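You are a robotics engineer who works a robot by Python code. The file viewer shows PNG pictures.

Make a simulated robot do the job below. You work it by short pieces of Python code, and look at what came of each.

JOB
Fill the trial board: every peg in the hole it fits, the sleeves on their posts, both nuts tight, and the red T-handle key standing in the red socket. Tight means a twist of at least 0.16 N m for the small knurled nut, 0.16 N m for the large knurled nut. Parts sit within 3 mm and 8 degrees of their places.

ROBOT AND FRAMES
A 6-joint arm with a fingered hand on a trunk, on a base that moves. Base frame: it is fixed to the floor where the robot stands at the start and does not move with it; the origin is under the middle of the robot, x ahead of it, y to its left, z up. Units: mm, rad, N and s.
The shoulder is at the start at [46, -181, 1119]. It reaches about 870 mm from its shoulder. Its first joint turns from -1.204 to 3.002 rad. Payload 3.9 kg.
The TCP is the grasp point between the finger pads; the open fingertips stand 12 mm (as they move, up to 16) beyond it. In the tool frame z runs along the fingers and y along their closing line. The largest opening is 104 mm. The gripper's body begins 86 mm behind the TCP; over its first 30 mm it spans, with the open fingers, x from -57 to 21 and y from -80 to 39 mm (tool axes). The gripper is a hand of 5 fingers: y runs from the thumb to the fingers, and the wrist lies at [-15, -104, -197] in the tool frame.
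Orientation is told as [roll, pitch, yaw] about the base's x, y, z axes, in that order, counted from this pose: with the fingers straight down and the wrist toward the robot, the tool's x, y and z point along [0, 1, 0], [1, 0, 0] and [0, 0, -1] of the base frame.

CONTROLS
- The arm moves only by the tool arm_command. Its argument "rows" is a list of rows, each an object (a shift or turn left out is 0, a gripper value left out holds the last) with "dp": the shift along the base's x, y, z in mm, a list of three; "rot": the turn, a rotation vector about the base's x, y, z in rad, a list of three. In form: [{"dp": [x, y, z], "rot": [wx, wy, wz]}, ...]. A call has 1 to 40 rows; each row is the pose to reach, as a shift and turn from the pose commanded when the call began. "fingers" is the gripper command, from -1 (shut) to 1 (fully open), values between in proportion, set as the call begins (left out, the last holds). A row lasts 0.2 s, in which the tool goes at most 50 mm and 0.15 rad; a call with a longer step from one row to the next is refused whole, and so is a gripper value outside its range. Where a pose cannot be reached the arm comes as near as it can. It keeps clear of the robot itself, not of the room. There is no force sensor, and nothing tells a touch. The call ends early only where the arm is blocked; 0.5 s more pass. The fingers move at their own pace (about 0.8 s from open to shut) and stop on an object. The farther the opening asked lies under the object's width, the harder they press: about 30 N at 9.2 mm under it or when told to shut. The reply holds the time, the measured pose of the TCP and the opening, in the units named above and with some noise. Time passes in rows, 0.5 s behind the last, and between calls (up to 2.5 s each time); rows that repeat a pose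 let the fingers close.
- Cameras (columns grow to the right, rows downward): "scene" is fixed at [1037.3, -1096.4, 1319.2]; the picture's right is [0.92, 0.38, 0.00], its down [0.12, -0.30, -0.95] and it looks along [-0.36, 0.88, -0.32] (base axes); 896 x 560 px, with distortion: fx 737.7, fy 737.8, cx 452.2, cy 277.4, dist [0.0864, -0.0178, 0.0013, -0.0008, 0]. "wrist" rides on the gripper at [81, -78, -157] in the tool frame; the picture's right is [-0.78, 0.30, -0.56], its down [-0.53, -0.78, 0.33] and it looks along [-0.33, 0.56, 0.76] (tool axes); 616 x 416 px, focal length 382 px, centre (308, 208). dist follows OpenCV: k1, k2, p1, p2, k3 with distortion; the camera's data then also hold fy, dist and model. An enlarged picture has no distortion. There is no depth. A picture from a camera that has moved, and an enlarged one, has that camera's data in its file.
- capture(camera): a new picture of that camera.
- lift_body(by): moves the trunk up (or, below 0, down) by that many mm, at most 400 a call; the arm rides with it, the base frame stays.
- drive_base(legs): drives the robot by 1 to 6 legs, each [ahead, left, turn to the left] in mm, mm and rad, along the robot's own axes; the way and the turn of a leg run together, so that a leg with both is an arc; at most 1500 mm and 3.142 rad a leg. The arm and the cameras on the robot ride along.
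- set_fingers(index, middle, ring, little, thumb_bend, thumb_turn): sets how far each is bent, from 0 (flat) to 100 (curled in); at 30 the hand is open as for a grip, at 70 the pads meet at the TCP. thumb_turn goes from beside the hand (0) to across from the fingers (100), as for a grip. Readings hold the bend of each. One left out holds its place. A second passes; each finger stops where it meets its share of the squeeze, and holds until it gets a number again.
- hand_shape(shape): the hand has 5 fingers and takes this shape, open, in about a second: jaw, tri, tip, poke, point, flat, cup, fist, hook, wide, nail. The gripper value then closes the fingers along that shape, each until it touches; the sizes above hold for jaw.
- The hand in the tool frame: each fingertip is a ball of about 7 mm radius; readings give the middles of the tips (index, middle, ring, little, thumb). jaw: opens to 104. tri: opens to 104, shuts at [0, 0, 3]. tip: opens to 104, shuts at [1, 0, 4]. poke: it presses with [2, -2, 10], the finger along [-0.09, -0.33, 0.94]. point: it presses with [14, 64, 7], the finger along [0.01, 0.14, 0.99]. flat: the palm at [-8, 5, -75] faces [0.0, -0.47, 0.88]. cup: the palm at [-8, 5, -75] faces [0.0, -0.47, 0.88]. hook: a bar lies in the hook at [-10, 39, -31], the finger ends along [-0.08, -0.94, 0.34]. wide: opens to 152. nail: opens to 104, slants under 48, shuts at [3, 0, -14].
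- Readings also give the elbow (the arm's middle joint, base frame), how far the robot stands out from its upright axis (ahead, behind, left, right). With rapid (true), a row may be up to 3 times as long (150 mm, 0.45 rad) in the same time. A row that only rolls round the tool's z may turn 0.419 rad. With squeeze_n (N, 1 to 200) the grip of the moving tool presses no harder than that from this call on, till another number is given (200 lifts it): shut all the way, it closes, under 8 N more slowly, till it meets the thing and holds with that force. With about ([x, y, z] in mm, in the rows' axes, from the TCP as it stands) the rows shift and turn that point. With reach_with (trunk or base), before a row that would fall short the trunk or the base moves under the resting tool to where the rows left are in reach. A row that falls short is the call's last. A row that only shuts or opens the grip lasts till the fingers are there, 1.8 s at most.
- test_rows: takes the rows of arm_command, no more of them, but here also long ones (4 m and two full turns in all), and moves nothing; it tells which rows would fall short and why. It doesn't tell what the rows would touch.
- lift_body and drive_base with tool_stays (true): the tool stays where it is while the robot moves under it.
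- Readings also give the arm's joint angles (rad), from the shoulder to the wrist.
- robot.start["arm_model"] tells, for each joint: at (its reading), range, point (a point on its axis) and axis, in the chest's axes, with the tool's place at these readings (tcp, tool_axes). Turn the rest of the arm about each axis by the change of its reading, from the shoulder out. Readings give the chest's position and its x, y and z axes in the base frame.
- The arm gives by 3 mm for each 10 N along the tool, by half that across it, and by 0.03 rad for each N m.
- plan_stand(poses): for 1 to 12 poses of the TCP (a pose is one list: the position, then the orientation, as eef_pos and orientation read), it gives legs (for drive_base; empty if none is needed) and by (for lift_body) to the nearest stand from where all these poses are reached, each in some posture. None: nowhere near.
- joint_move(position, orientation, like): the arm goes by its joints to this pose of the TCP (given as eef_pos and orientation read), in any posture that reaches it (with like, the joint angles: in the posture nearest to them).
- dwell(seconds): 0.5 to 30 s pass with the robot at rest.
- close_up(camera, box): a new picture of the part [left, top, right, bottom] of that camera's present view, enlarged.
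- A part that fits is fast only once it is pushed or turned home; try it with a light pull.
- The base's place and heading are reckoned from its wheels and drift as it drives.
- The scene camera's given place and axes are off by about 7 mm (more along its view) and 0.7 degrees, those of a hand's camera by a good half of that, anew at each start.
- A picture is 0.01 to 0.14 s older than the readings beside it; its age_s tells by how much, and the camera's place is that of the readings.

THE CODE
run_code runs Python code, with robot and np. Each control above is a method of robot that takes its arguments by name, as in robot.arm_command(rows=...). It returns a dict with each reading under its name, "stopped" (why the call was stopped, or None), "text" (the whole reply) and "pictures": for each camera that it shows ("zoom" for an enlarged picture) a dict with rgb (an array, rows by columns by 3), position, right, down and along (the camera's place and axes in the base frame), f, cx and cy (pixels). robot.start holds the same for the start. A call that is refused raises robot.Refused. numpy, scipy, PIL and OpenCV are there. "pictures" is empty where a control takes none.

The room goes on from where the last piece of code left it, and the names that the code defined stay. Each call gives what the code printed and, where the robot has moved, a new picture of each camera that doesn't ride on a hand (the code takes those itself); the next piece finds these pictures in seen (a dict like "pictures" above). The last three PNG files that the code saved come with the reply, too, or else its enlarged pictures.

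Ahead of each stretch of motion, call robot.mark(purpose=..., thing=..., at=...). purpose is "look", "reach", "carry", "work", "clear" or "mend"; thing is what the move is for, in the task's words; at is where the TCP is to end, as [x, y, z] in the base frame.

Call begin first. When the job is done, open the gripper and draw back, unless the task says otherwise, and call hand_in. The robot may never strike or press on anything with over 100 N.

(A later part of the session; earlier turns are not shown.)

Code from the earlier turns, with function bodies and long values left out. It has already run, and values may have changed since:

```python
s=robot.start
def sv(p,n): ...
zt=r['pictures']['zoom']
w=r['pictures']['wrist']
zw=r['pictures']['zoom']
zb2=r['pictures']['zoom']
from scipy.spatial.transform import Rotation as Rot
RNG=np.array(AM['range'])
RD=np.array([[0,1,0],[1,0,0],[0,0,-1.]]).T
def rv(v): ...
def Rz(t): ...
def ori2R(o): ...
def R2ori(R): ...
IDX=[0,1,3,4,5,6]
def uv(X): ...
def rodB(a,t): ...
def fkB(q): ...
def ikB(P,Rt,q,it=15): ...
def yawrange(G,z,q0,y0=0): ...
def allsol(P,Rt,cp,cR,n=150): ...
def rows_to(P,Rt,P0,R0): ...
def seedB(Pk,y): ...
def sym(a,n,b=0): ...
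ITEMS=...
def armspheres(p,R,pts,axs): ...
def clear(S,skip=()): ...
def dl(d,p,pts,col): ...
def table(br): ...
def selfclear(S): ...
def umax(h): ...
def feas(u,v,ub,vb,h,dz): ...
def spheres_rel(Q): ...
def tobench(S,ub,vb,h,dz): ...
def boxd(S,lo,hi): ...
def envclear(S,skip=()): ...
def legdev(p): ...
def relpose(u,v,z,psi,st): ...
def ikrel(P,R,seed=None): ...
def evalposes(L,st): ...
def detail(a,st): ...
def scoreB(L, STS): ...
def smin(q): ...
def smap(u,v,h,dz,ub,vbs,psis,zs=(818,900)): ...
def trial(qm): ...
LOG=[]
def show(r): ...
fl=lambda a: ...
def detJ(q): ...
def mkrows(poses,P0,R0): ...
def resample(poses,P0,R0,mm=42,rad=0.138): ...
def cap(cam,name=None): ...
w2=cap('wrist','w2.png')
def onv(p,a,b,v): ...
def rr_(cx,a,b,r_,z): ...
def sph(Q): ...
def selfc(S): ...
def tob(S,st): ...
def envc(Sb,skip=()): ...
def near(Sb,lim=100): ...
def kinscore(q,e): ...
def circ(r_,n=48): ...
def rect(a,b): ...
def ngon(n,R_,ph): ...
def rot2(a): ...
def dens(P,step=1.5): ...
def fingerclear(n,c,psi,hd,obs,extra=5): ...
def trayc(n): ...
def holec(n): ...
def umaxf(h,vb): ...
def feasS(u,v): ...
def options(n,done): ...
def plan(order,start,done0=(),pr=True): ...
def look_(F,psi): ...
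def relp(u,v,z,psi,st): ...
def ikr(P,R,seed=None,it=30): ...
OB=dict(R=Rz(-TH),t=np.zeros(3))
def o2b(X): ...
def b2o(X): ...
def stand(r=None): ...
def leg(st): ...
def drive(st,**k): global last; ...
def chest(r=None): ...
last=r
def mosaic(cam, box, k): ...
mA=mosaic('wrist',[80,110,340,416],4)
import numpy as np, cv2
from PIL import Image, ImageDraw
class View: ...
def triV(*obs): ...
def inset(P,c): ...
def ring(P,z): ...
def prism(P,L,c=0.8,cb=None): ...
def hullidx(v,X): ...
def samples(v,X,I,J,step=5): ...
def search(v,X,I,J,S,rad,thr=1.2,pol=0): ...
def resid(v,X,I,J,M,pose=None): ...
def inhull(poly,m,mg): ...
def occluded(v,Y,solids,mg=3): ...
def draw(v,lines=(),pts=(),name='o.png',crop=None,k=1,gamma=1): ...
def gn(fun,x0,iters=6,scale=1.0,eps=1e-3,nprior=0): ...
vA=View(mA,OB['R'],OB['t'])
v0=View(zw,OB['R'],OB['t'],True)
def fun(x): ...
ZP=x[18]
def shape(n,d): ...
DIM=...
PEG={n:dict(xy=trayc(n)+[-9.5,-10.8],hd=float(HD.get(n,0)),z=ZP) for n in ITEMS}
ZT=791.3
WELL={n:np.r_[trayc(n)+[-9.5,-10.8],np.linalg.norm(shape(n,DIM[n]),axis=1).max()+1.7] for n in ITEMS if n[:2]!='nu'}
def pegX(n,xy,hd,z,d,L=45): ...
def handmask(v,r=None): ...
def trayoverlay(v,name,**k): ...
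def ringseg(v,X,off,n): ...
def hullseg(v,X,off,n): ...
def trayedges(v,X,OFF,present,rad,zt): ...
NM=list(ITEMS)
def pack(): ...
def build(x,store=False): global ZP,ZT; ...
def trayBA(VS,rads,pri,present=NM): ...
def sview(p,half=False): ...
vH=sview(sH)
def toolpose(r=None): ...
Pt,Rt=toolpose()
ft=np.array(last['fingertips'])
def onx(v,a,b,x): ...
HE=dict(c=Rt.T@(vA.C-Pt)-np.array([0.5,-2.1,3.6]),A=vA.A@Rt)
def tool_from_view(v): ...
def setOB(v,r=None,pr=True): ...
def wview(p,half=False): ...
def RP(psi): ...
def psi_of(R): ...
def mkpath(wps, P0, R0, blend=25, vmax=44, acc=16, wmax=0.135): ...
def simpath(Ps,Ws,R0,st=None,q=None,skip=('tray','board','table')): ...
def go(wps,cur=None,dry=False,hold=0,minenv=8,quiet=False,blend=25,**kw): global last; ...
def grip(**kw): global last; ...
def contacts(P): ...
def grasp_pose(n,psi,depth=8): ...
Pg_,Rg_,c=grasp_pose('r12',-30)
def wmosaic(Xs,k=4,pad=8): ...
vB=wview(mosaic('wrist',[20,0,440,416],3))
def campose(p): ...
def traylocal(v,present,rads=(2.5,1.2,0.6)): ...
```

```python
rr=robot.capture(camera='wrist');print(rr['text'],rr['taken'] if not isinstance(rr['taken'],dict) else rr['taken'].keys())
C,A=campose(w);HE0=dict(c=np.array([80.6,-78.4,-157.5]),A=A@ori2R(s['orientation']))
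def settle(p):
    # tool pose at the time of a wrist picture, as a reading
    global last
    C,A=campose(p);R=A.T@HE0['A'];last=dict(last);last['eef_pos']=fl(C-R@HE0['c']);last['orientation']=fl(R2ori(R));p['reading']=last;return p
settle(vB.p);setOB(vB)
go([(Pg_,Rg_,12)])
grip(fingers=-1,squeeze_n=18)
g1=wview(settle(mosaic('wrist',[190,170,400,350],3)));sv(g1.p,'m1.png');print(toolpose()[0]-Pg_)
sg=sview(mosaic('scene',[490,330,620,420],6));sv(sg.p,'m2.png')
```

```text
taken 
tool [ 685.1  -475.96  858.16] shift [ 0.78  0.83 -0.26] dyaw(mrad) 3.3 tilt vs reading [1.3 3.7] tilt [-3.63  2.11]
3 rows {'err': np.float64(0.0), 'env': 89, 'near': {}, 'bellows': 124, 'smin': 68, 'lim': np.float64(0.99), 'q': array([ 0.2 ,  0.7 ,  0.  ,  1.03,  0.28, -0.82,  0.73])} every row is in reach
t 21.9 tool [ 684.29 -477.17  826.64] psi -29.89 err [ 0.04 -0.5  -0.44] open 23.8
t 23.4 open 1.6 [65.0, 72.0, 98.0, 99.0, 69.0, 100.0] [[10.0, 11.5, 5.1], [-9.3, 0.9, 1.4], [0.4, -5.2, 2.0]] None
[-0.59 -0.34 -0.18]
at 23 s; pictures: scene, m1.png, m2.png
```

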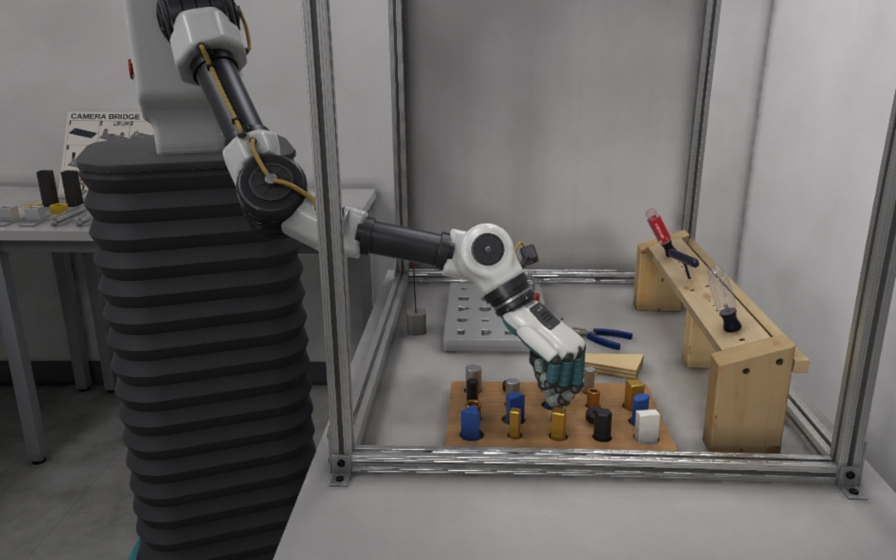

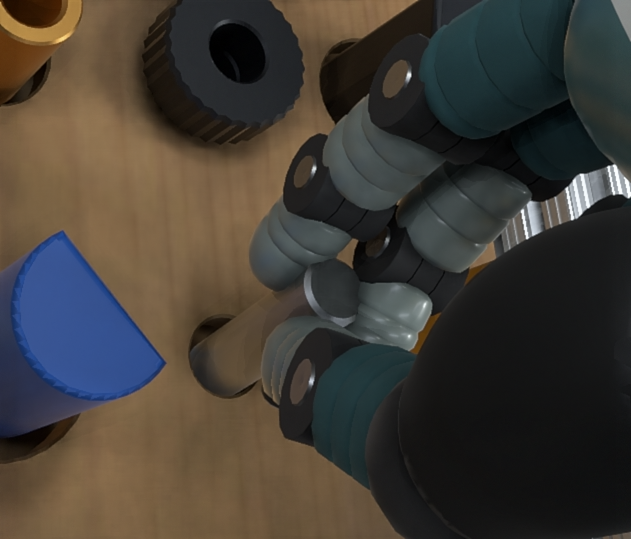

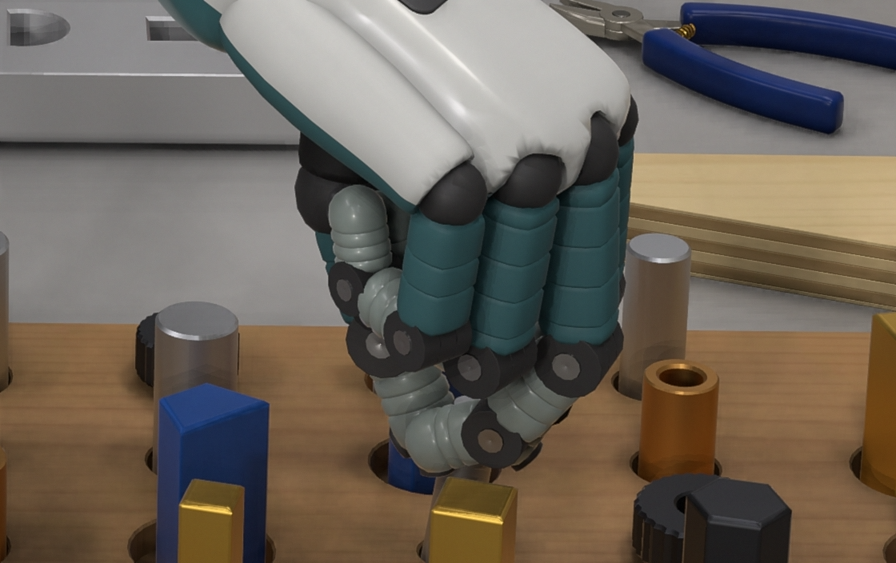

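```python
g2=wview(settle(mosaic('wrist',[240,235,340,310],6)));sv(g2.p,'m1.png')
traylocal(g1,[n for n in NM if n!='r12'],(2,1,.6));print(g1.C-g1.C0,Rot.from_matrix(g1.A.T@g1.A0).as_rotvec()*1000)
g2.C,g2.A=g1.C.copy(),g1.A.copy()
Pt,Rt=tool_from_view(g1);print(Pt)
X=g1.onz(334,291,ZP);print('top',X,Rt.T@(X-Pt),'was',PEG['r12']['xy'])
X=g1.onz(228,360,ZT);print('at tray level',X,Rt.T@(X-Pt))
print(robot.dwell.__doc__)
sg2=sview(mosaic('scene',[520,380,590,425],8));sv(sg2.p,'m2.png')
```

```text
tray fit n 110 med 0.37 in 0.84
[ 0.16 -0.61  0.37] [ 0.55  0.34 -0.53]
[ 683.71 -477.54  827.22]
top [ 690.28 -478.29  831.39] [ 2.64  6.06 -4.18] was [ 686.11 -477.4 ]
at tray level [ 685.4  -477.94  793.46] [ 0.4   1.73 33.76]
None
at 23 s; pictures: m1.png, m2.png
```

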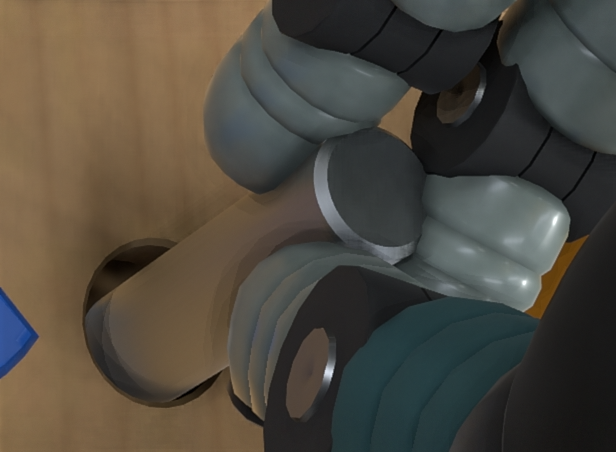

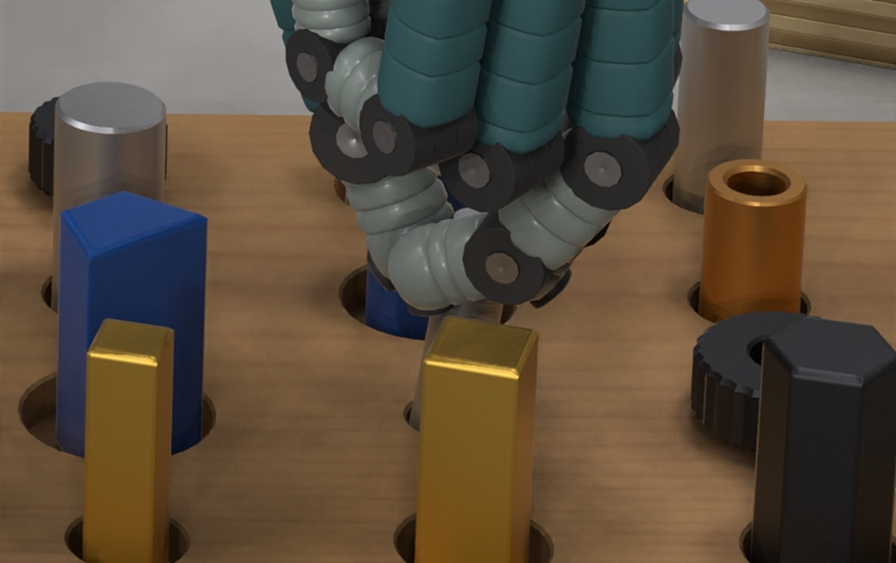

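```python
setOB(g1)
robot.mark(purpose='carry',thing='small round peg',at=fl(b2o([555,88,830])))
P,R=toolpose()
go([(P+[1.5,0,14],R,12),(P+[1.5,0,70],R)])
h1=wview(settle(mosaic('wrist',[150,200,350,390],4)));sv(h1.p,'m1.png');print(last['fingertips'])
sh1=sview(mosaic('scene',[490,310,620,400],6));sv(sh1.p,'m2.png')
```

```text
tool [ 683.71 -477.54  827.22] shift [ 0.05 -0.53  0.31] dyaw(mrad) -0.5 tilt vs reading [0.55 0.34] tilt [-0.3   3.63]
4 rows {'err': np.float64(0.0), 'env': 68, 'near': {}, 'bellows': 128, 'smin': 70, 'lim': np.float64(1.01), 'q': array([ 0.11,  0.84,  0.  ,  1.28,  0.39, -1.  ,  0.81])} every row is in reach
t 24.7 tool [ 684.83 -476.71  898.05] psi -29.92 err [-0.38  0.83  0.83] open 0.1
[[9.5, 6.0, 4.0], [-10.5, -1.5, 1.1], [-24.7, -5.4, -64.8], [-37.1, -4.9, -70.3], [1.0, 0.9, -0.4]]
at 25 s; pictures: scene, m1.png, m2.png
```

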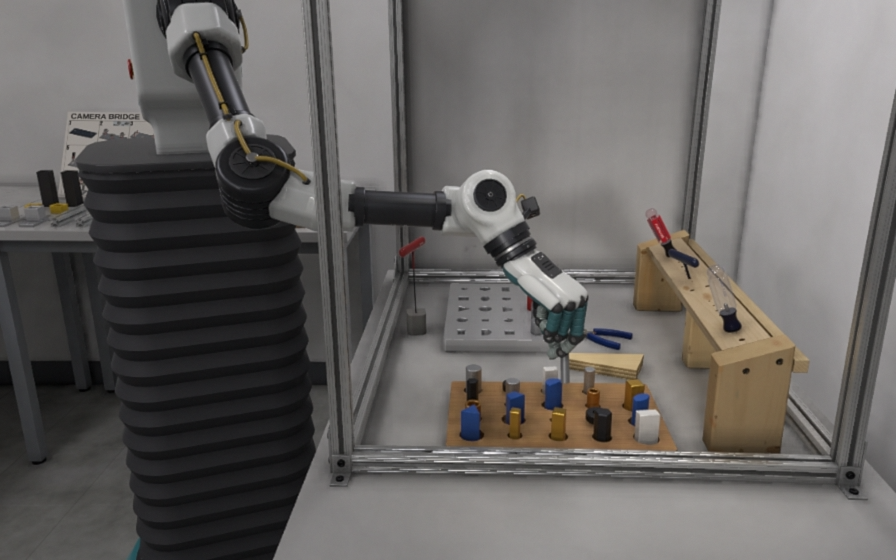

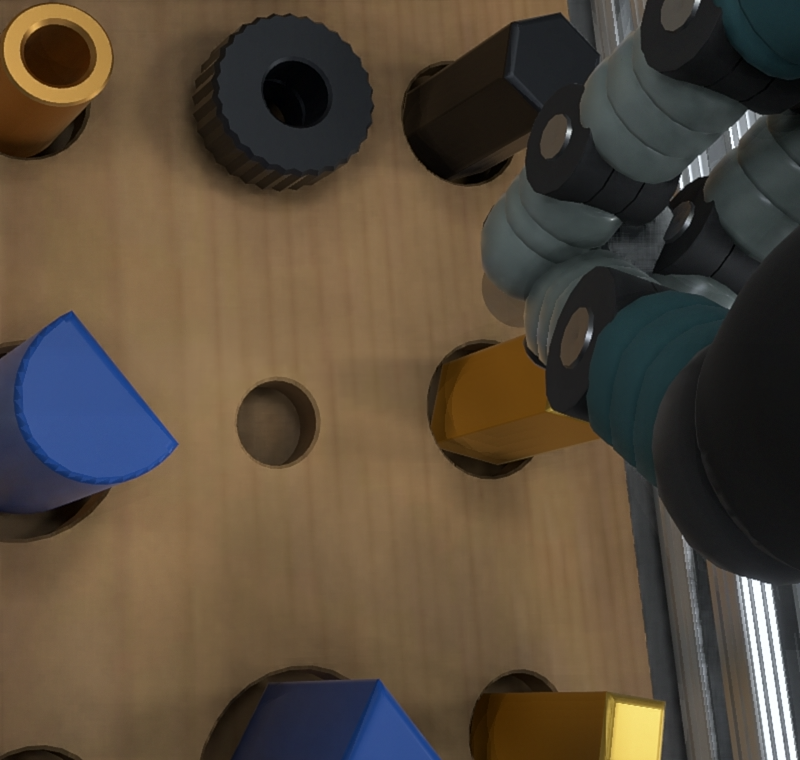

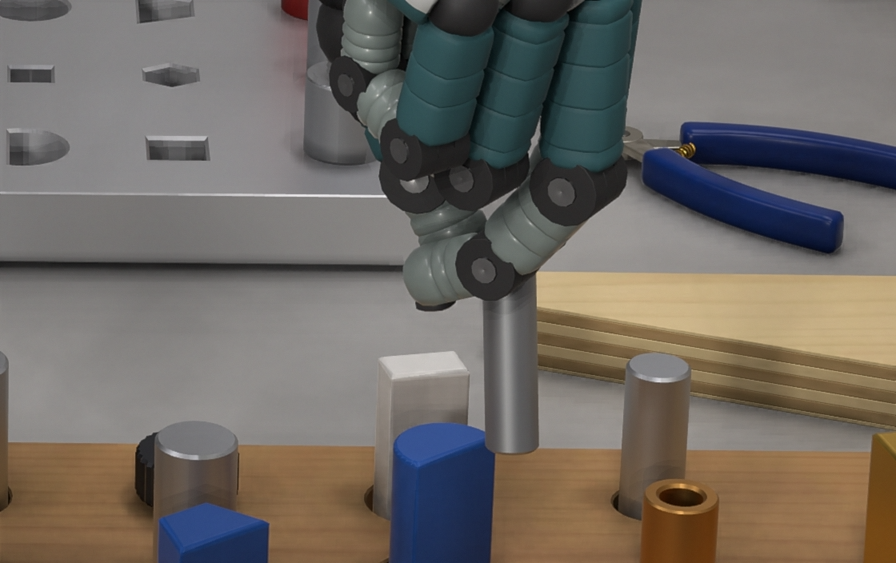

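```python
pres=[n for n in NM if n!='r12']
h0=wview(settle(mosaic('wrist',[20,60,440,416],3)));traylocal(h0,pres,(2,1,.6));setOB(h0)
h2=wview(settle(mosaic('wrist',[255,235,345,295],6)));h2.C,h2.A=h0.C.copy(),h0.A.copy()
draw(h2,name='m1.png',k=1.6,gamma=0.7)
sh2=sview(mosaic('scene',[540,340,590,390],8));draw(sh2,name='m2.png')
print(sh2.rgb.shape,h2.rgb.shape)
```

```text
tray fit n 732 med 0.25 in 0.9
tool [ 683.6  -476.93  897.69] shift [0.07 0.2  0.9 ] dyaw(mrad) 2.1 tilt vs reading [-0.75  2.69] tilt [-3.18  1.51]
(563, 896, 3) (416, 616, 3)
at 25 s; pictures: m1.png, m2.png
```

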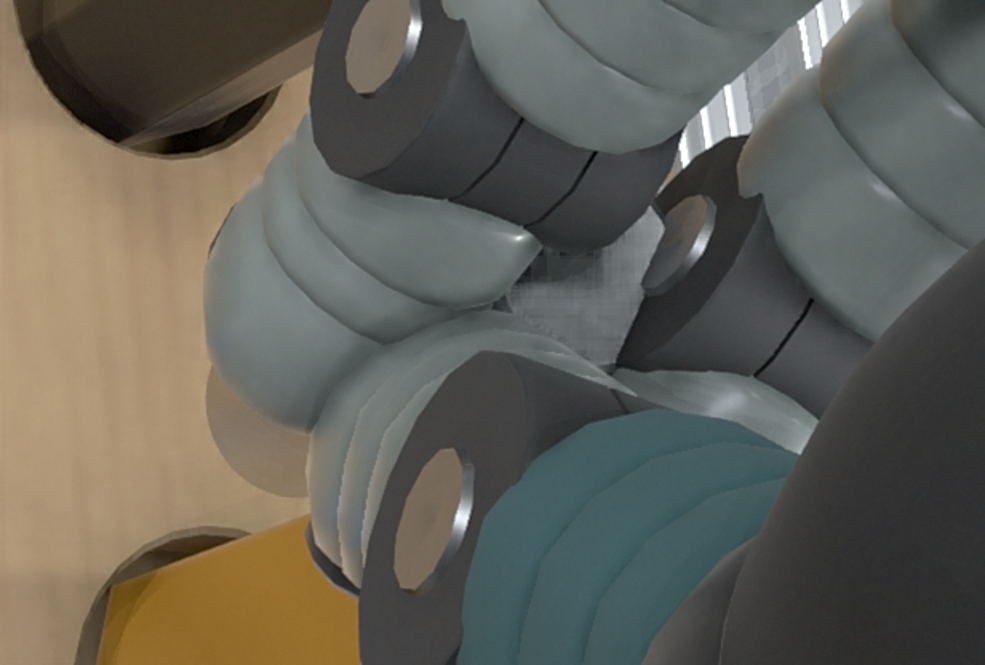

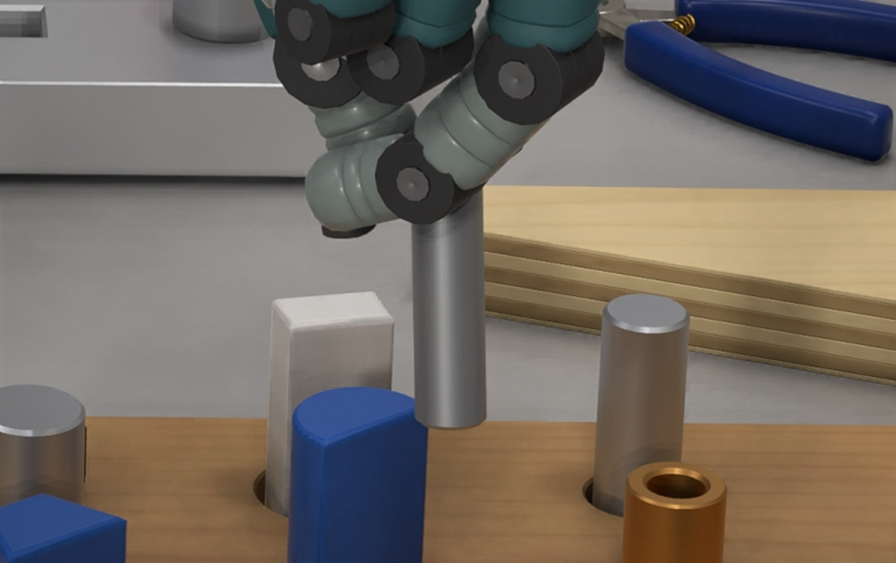

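```python
Bt,e=triV((h2,290/1.6,410/1.6),(sh2,451,413));print('bottom',Bt,e)
Pt,Rt=toolpose()
o,d=h2.ray(583/1.6,285/1.6);_,d1=sh2.ray(451,413);_,d2=sh2.ray(447.5,225);nrm=np.cross(d1,d2)
Tp=o+d*((sh2.C-o)@nrm)/(d@nrm);print('top',Tp,'len',np.linalg.norm(Tp-Bt),'axis',(Tp-Bt)/np.linalg.norm(Tp-Bt));print(Rt.T@(Bt-Pt),Rt.T@(Tp-Pt))
print('well floor',h1.onz(267,424,781.5), WELL['r12'])
h1.C,h1.A=h0.C.copy(),h0.A.copy()
for z in (785,783,781,779): print(z,h1.onz(300,424,z), np.linalg.norm(h1.onz(300,424,z)[:2]-WELL['r12'][:2]))
def pegW(n,B,Rp,L): return (prism(shape(n,DIM[n]),L,0.8)+[0,0,L])@Rp.T+B
ax=(Tp-Bt)/np.linalg.norm(Tp-Bt);Rp=rv(np.cross([0,0,1],ax));X=pegW('r12',Bt,Rp,50)
for v,nm in ((h2,'m1.png'),(sh2,'m2.png')):
    hh=hullidx(v,X);draw(v,[(v.pr(X[np.r_[hh,hh[0]]]),'lime'),(v.pr(X[np.r_[0:40,0]]),'red')],name=nm,k=1.5,gamma=.7)
```

```text
bottom [ 696.21 -490.43  858.88] [0.21, 0.21]
top [ 694.57 -485.29  899.24] len 40.71870954322757 axis [-0.04  0.13  0.99]
[-5.48 17.72 38.78] [-1.77 13.68 -1.57]
well floor [ 687.45 -480.18  781.5 ] [ 686.06 -477.12    7.48]
785 [ 686.49 -485.39  785.  ] 8.280788975838025
783 [ 686.71 -486.23  783.  ] 9.13808201081689
781 [ 686.93 -487.08  781.  ] 9.998001451426054
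779 [ 687.14 -487.93  779.  ] 10.859923416915391
at 25 s; pictures: m1.png, m2.png
```

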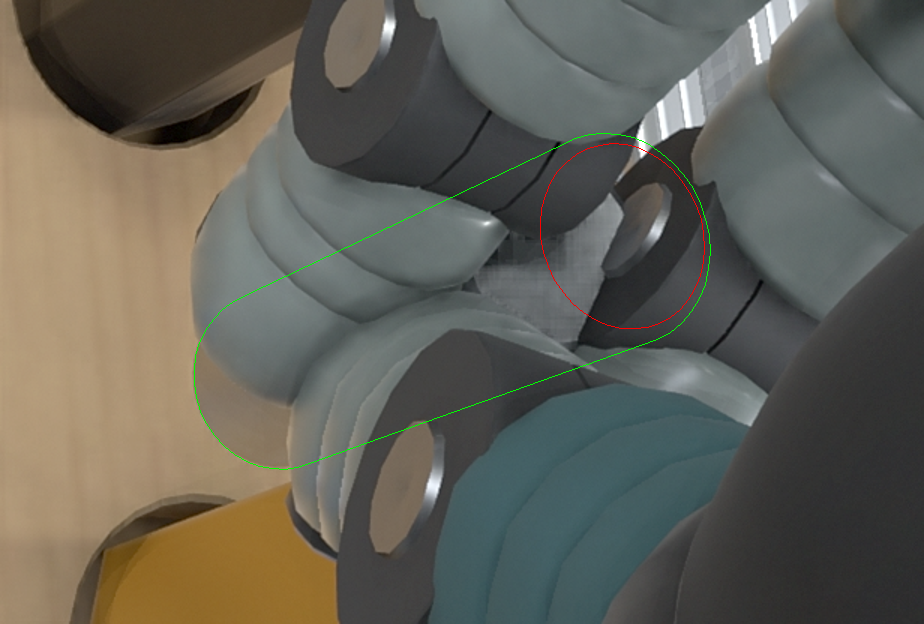

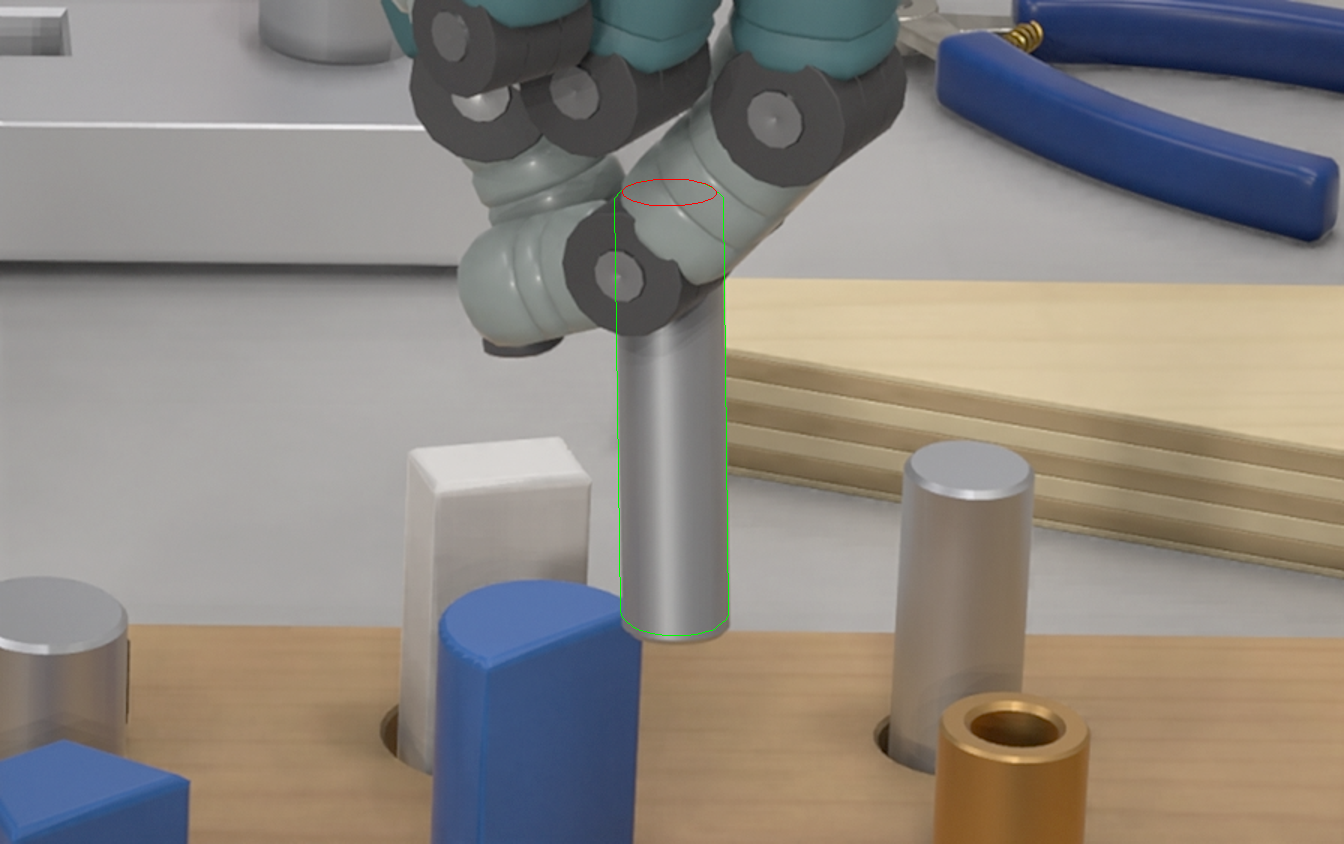

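```python
LEN={n:45. for n in ITEMS}
def pegfit(n,B,Rp,views,rads=(1.5,0.8,0.5),L=None,keep=None,spin=True,solids=(),zmin=None,prior=(5,5,5,150,150,150),pr=True):
    L=L or LEN[n];X0=prism(shape(n,DIM[n]),L,0.8)+[0,0,L];B0,R0=B.copy(),Rp.copy();cnt=[]
    for rad in rads:
        X=X0@Rp.T+B;E=[]
        for k,v in enumerate(views):
            I,J=hullseg(v,X,0,len(X));I,J,S=samples(v,X,I,J,4);Y0=X0[I]+(X0[J]-X0[I])*S[:,None];Y=Y0@Rp.T+B
            M,ok,w_=search(v,X,I,J,S,rad*v.ppm(B),thr=0.8)
            if keep and keep[k] is not None: ok&=keep[k](Y0,v.pr(Y))
            if zmin is not None: ok&=Y[:,2]>zmin
            if len(solids): ok&=~occluded(v,Y,solids,3)
            E.append((I[ok],J[ok],M[ok],w_[ok]))
        def fun(x):
            R=rv(x[3:]/1000)@Rp;X=X0@R.T+B+x[:3]
            return np.concatenate([resid(v,X,I,J,M)*w_/0.6 for v,(I,J,M,w_) in zip(views,E)]+[np.r_[B+x[:3]-B0,Rot.from_matrix(R@R0.T).as_rotvec()*1000]/np.array(prior)*([1,1,1,1,1,1 if spin else 100])])
        x,sd=gn(fun,np.zeros(6),4,1.5,nprior=6);B=B+x[:3];Rp=rv(x[3:]/1000)@Rp
    X=X0@Rp.T+B;rs=[resid(v,X,I,J,M) for v,(I,J,M,w_) in zip(views,E)]
    if pr: print('peg',B,'axis',Rp[:2,2]*1000,'hd',round(np.degrees(np.arctan2(Rp[1,0],Rp[0,0])),2),'n',[len(a) for a in rs],'med',[round(float(np.median(np.abs(a))),2) if len(a) else None for a in rs],'sd',sd)
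    return B,Rp,X,E
def pegshow(X,views,E=None,name='m1.png',mg=12,Hh=560,extra=None):
    ims=[]
    for k,v in enumerate(views):
        hh=hullidx(v,X);pp=v.pr(X);m=mg*v.ppm(X[0]);ex=extra(v) if extra else []
        al=np.vstack([pp]+[e_[0] for e_ in ex]);lo=np.maximum(al.min(0)-m,0);hi=np.minimum(al.max(0)+m,[v.w,v.h])
        n=len(X)//4
        ims.append(draw(v,[(pp[np.r_[hh,hh[0]]],'lime'),(pp[np.r_[0:n,0]],'lime')]+ex,[(E[k][2],'red')] if E else [],name=None,crop=(*lo,*hi),k=Hh/(hi[1]-lo[1]),gamma=.75))
    O=Image.new('RGB',(sum(i.width for i in ims),Hh));x_=0
    for i in ims: O.paste(i,(x_,0));x_+=i.width
    O.save(name)
h2.mask=None
def kw_(Y0,m): return (Y0[:,2]<3)&(m[:,0]<188)&(m[:,1]>236)
ks=lambda Y0,m:Y0[:,2]<30
Bf,Rf,X,E=pegfit('r12',Bt-[0,0,.6],Rp,[h2,sh2],keep=[kw_,ks],spin=False,prior=(5,5,5,15,50,50));pegshow(X,[h2,sh2],E)
print(Rt.T@(Bf-Pt))
last=robot.dwell(seconds=1.5);print(last['fingertips'],last['bend'])
sh3=sview(mosaic('scene',[540,340,590,390],8));h3=wview(settle(mosaic('wrist',[255,235,345,295],6)));h3.C,h3.A=h0.C.copy(),h0.A.copy();h3.mask=None
Bf2,Rf2,X,E=pegfit('r12',Bf,Rf,[h3,sh3],keep=[kw_,ks],spin=False,prior=(5,5,5,15,50,50));pegshow(X,[h3,sh3],E,'m2.png')
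```

```text
peg [ 696.38 -490.69  858.32] axis [-46.1  133.59] hd 0.16 n [24, 99] med [0.33, 0.3] sd [ 0.02  0.07  0.04 13.74  1.87  0.5 ]
[-5.63 18.   39.33]
[[8.9, 6.7, 4.3], [-11.6, -1.4, -0.7], [-24.9, -3.8, -66.0], [-37.2, -6.6, -70.9], [1.0, 0.9, -0.4]] [70.0, 73.0, 100.0, 100.0, 75.0, 100.0]
peg [ 696.49 -490.85  857.69] axis [-27.87 159.63] hd 0.22 n [24, 102] med [2.55, 0.29] sd [ 0.02  0.07  0.04 13.65  2.08  0.51]
at 26 s; pictures: scene, m1.png, m2.png
```

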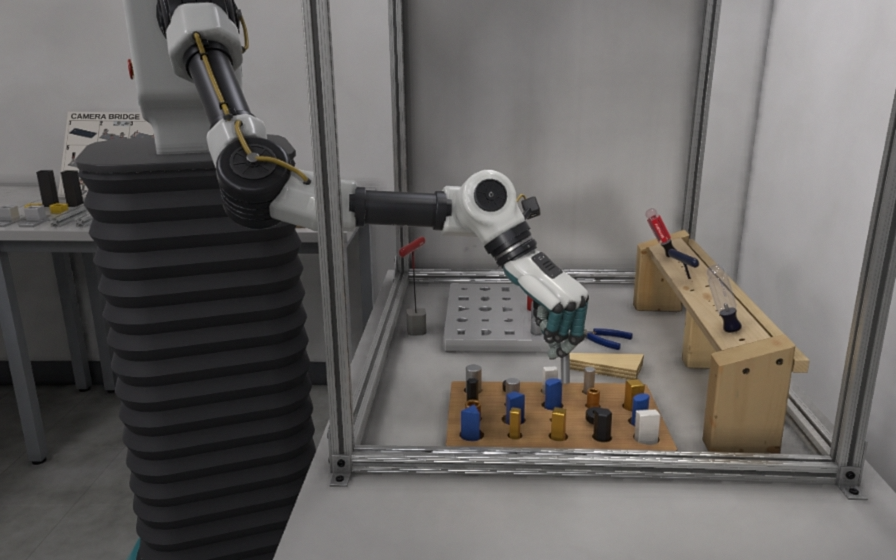

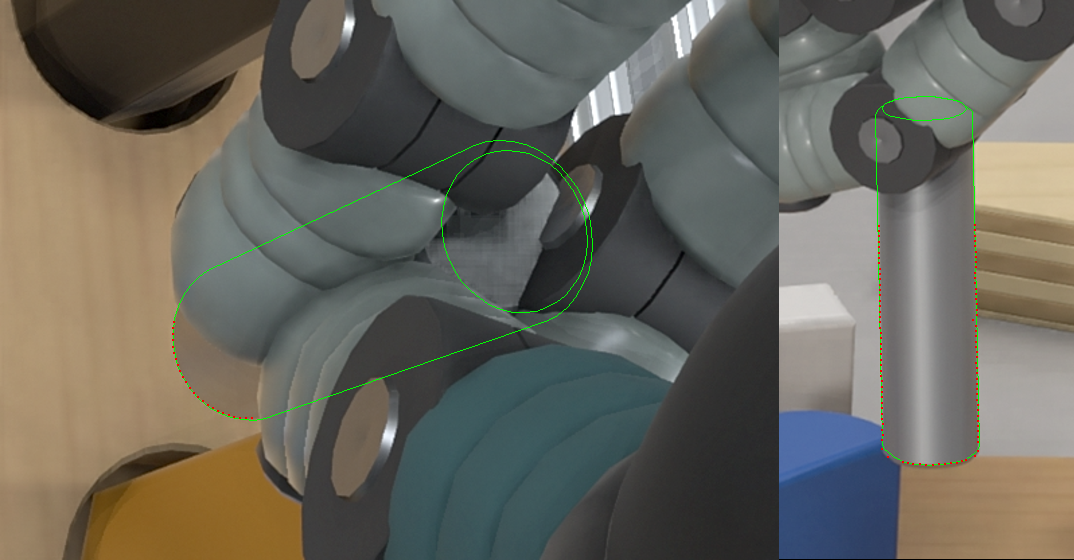

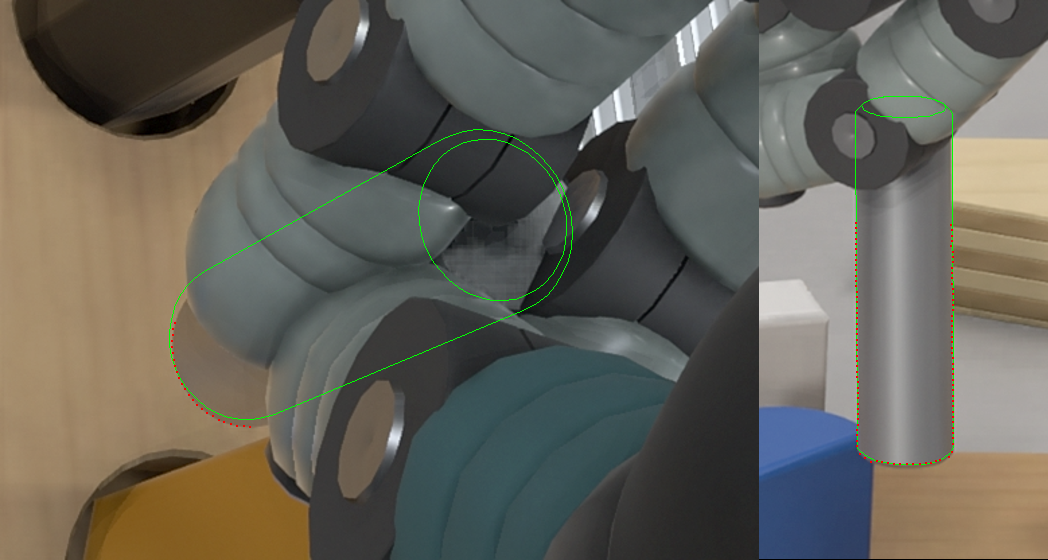

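```python
h0=wview(settle(mosaic('wrist',[20,60,440,416],3)));traylocal(h0,pres,(2,1,.6));setOB(h0)
h3.C,h3.A=h0.C.copy(),h0.A.copy()
Bf2,Rf2,X,E=pegfit('r12',Bf2,Rf2,[h3,sh3],keep=[kw_,ks],spin=False,prior=(5,5,5,15,50,50))
def hold_of(B,Rp):
    P,R=toolpose();return R.T@(B-P),R.T@Rp
def tool_for(hold,B,Rp):
    R=Rp@hold[1].T;return B-R@hold[0],R
def upright(Rp): return rv(np.cross(Rp[:,2],[0,0,1])*np.arcsin(np.linalg.norm(Rp[:2,2]))/max(np.linalg.norm(Rp[:2,2]),1e-9))@Rp
hold=hold_of(Bf2,Rf2);print(hold[0])
Wc=WELL['r12'][:2];Ru=upright(Rf2)
T1=tool_for(hold,np.r_[Wc,ZT+30],Ru);T2=tool_for(hold,np.r_[Wc,ZT+4],Ru);T3=tool_for(hold,np.r_[Wc,ZT-7],Ru);print(T3[0],T3[1][:,2])
for nm,c in (('index',(9,6,4)),('middle',(-11,-1.5,0)),('thumb',(1,1,0)),('iDIP',(9,22,-4)),('mDIP',(-11,16,-4)),('thumb open',(0,-20,3)),('ringPIP',(-27,17,-30))):
    Y=T3[0]+T3[1]@np.array(c,float);print(nm,Y,sorted([(round(float(np.linalg.norm(dens(shape(m,DIM[m])@rot2(PEG[m]['hd']).T+PEG[m]['xy'])-Y[:2],axis=1).min())),m) for m in pres])[:2])
robot.mark(purpose='mend',thing='small round peg',at=fl(b2o(T3[0])))
go([T1,T2])
h0=wview(settle(mosaic('wrist',[20,60,440,416],3)));traylocal(h0,pres,(2,1,.6));setOB(h0)
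h3=wview(settle(mosaic('wrist',[255,235,345,295],6)));h3.C,h3.A=h0.C.copy(),h0.A.copy();h3.mask=None
sh3=sview(mosaic('scene',[530,372,580,422],8))
P,R=toolpose();B=P+R@hold[0];Rp=R@hold[1];print(B)
wl=lambda v:[(v.pr(ring(circ(7.5,40)[np.r_[0:40,0]]+Wc,ZT)),'cyan')]
pegshow(pegW('r12',B,Rp,45),[h3,sh3],extra=wl)
```

```text
tray fit n 728 med 0.27 in 0.9
tool [ 684.26 -477.02  897.51] shift [-0.25  0.25 -0.43] dyaw(mrad) -2.2 tilt vs reading [0.14 3.08] tilt [-3.7   1.92]
peg [ 696.54 -490.98  857.72] axis [-29.47 171.92] hd 0.24 n [25, 102] med [0.04, 0.22] sd [ 0.02  0.06  0.04 13.08  1.75  0.5 ]
[-6.03 17.66 39.76]
[ 674.99 -470.24  828.4 ] [-0.03  0.17 -0.98]
index [ 684.57 -464.78  825.01] [(18, 'D'), (43, 'trap')]
middle [ 668.19 -478.92  827.07] [(25, 'trap'), (34, 'D')]
thumb [ 676.36 -469.88  828.42] [(23, 'D'), (34, 'trap')]
iDIP [ 698.65 -473.98  831.08] [(31, 'nutL'), (33, 'D')]
mDIP [ 683.46 -488.16  829.04] [(22, 'sq16'), (41, 'D')]
thumb open [ 657.59 -459.96  827.7 ] [(22, 'trap'), (25, 'D')]
ringPIP [ 677.1  -506.85  852.35] [(5, 'sq16'), (43, 'sq12')]
4 rows {'err': np.float64(0.0), 'env': 63, 'near': {}, 'bellows': 142, 'smin': 61, 'lim': np.float64(1.03), 'q': array([ 0.17,  0.79,  0.  ,  1.09,  0.59, -0.88,  0.66])} every row is in reach
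t 27.5 tool [ 674.87 -470.78  839.42] psi -29.47 err [-0.13 -0.54  0.02] open 0.1
tray fit n 724 med 0.31 in 0.87
tool [ 675.02 -471.26  839.84] shift [ 0.77 -0.69 -0.05] dyaw(mrad) 2.1 tilt vs reading [-1.    1.98] tilt [-31.66 170.82]
[ 686.12 -478.19  797.92]
at 27 s; pictures: scene, m1.png
```

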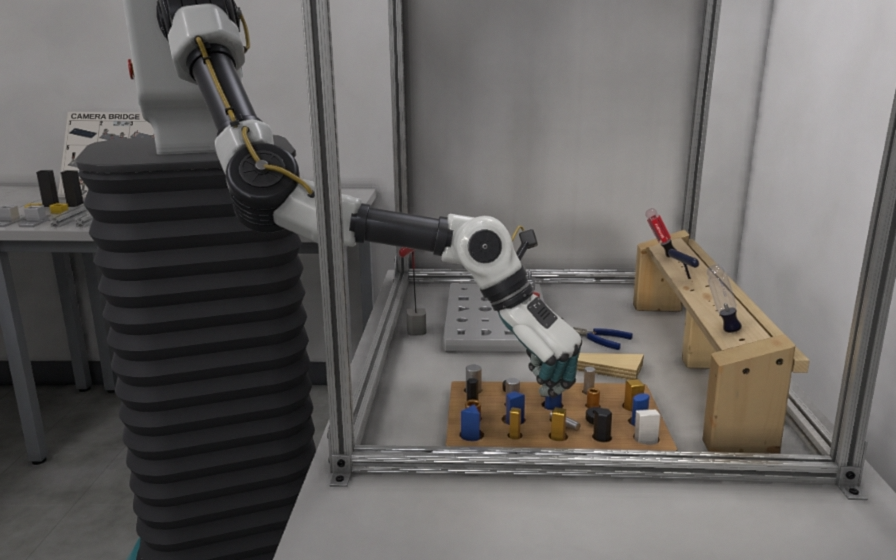

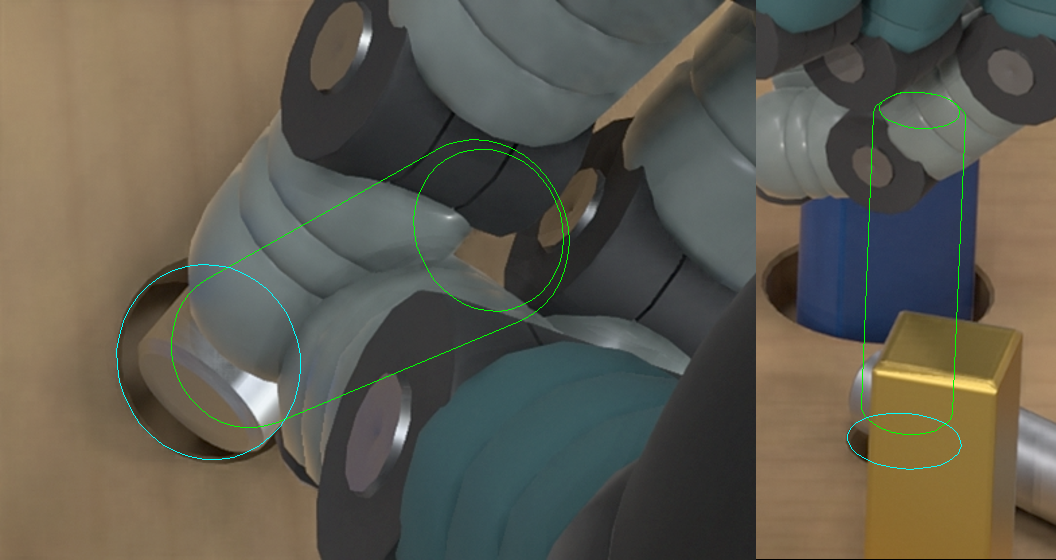

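```python
trayoverlay(h0,'m1.png')
sT2=sview(mosaic('scene',[500,372,660,455],6));trayoverlay(sT2,'m2.png');sv(sT2.p,'m3.png')
```

```text
at 27 s; pictures: m1.png, m2.png, m3.png
```

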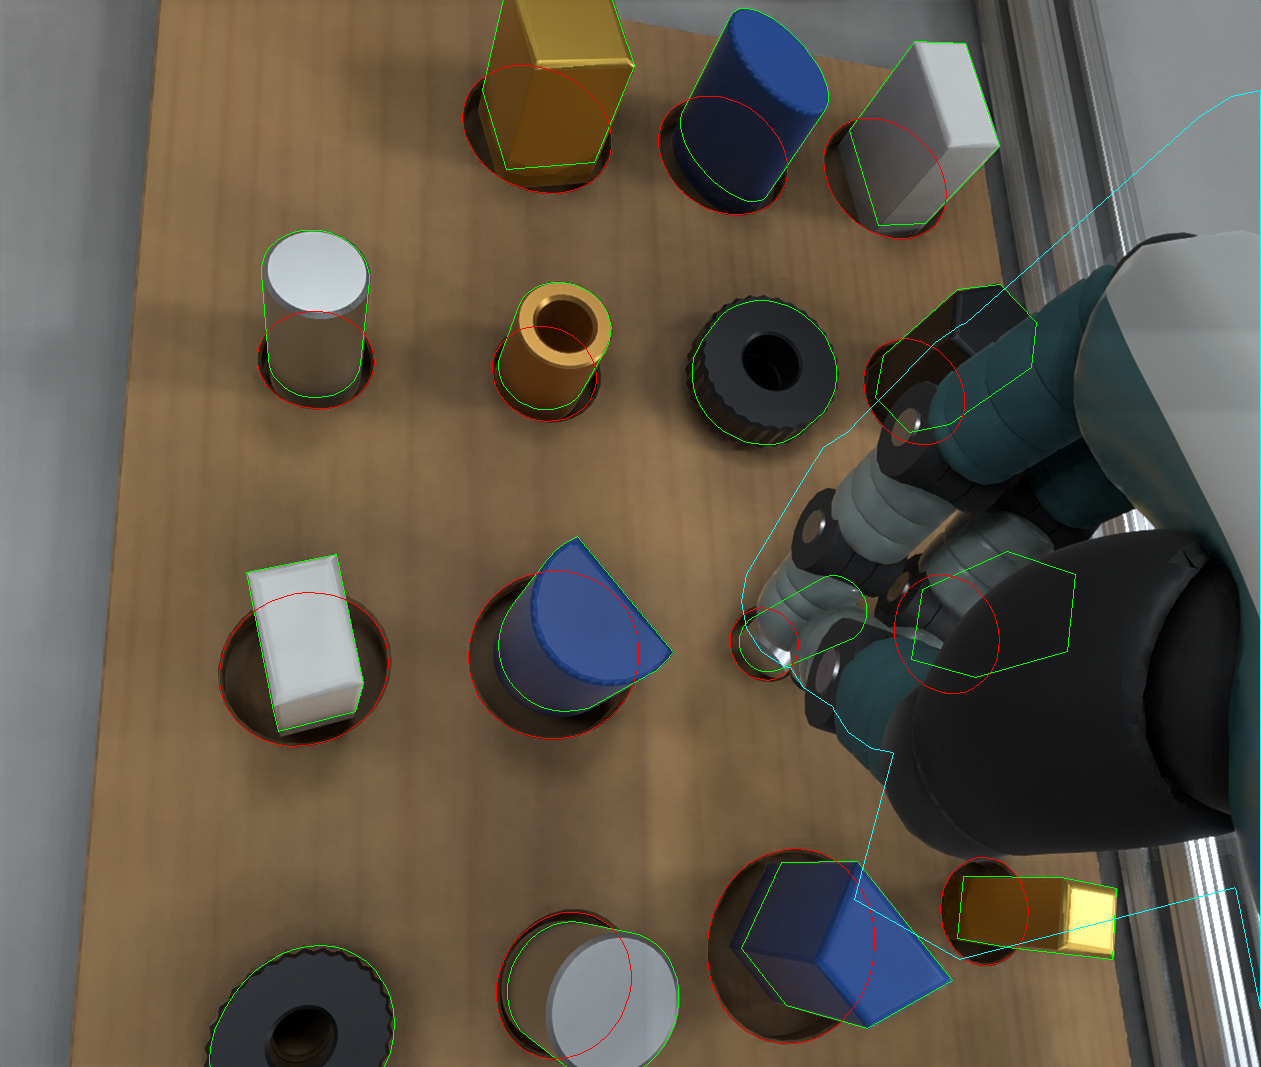

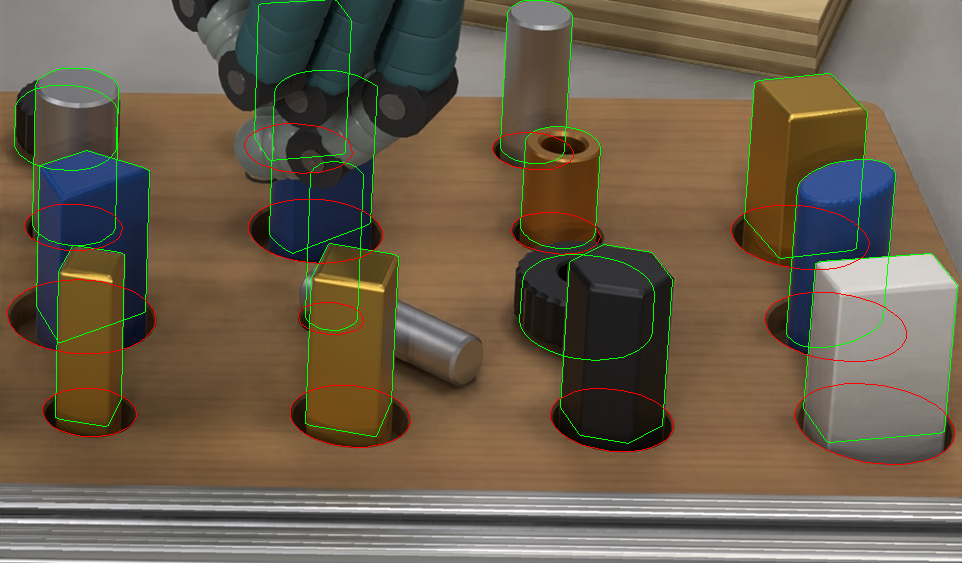

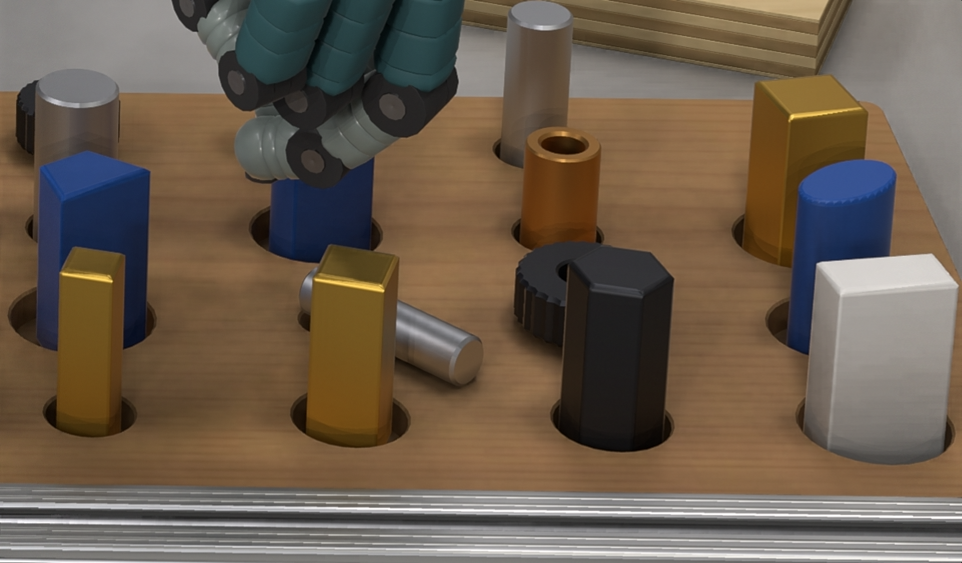

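```python
vb2=sview(zb2,True);vt=sview(zt,True)
print('tray bottom',triV((v0,103,281),(vt,76,222))[0],'board bottom at z 775',vb2.onz(95,505,775),vb2.onz(95,433,795))
for z in (778,780,782):print(z,v0.onz(103,281,z),v0.onz(97,263,ZT))
HOLE={n:ITEMS[n][1] for n in ITEMS}
ZB=797.
for n,a in (('r12',(223,116)),('whiteL',(483,118)),('whiteM',(205,387)),('sq16',(507,390)),('r24',(354,243))):print(n,vb2.onz(*a,ZB))
I=Image.fromarray(zw['rgb']).crop((80,240,180,310)).resize((1000,700),Image.BICUBIC);I.save('m1.png')
sB=sview(mosaic('scene',[440,275,500,352],10));sv(sB.p,'m2.png')
```

```text
tray bottom [ 536.61 -364.03  782.55] board bottom at z 775 [ 518.37 -206.45  775.  ] [ 518.36 -201.79  795.  ]
778 [ 537.23 -364.96  778.  ] [ 536.   -359.18  793.46]
780 [ 535.88 -364.78  780.  ] [ 536.   -359.18  793.46]
782 [ 534.53 -364.6   782.  ] [ 536.   -359.18  793.46]
r12 [549.75  61.87 797.  ]
whiteL [636.65  61.18 797.  ]
whiteM [ 548.69 -172.6   797.  ]
sq16 [ 635.14 -173.26  797.  ]
r24 [592.49 -56.35 797.  ]
at 27 s; pictures: m1.png, m2.png
```

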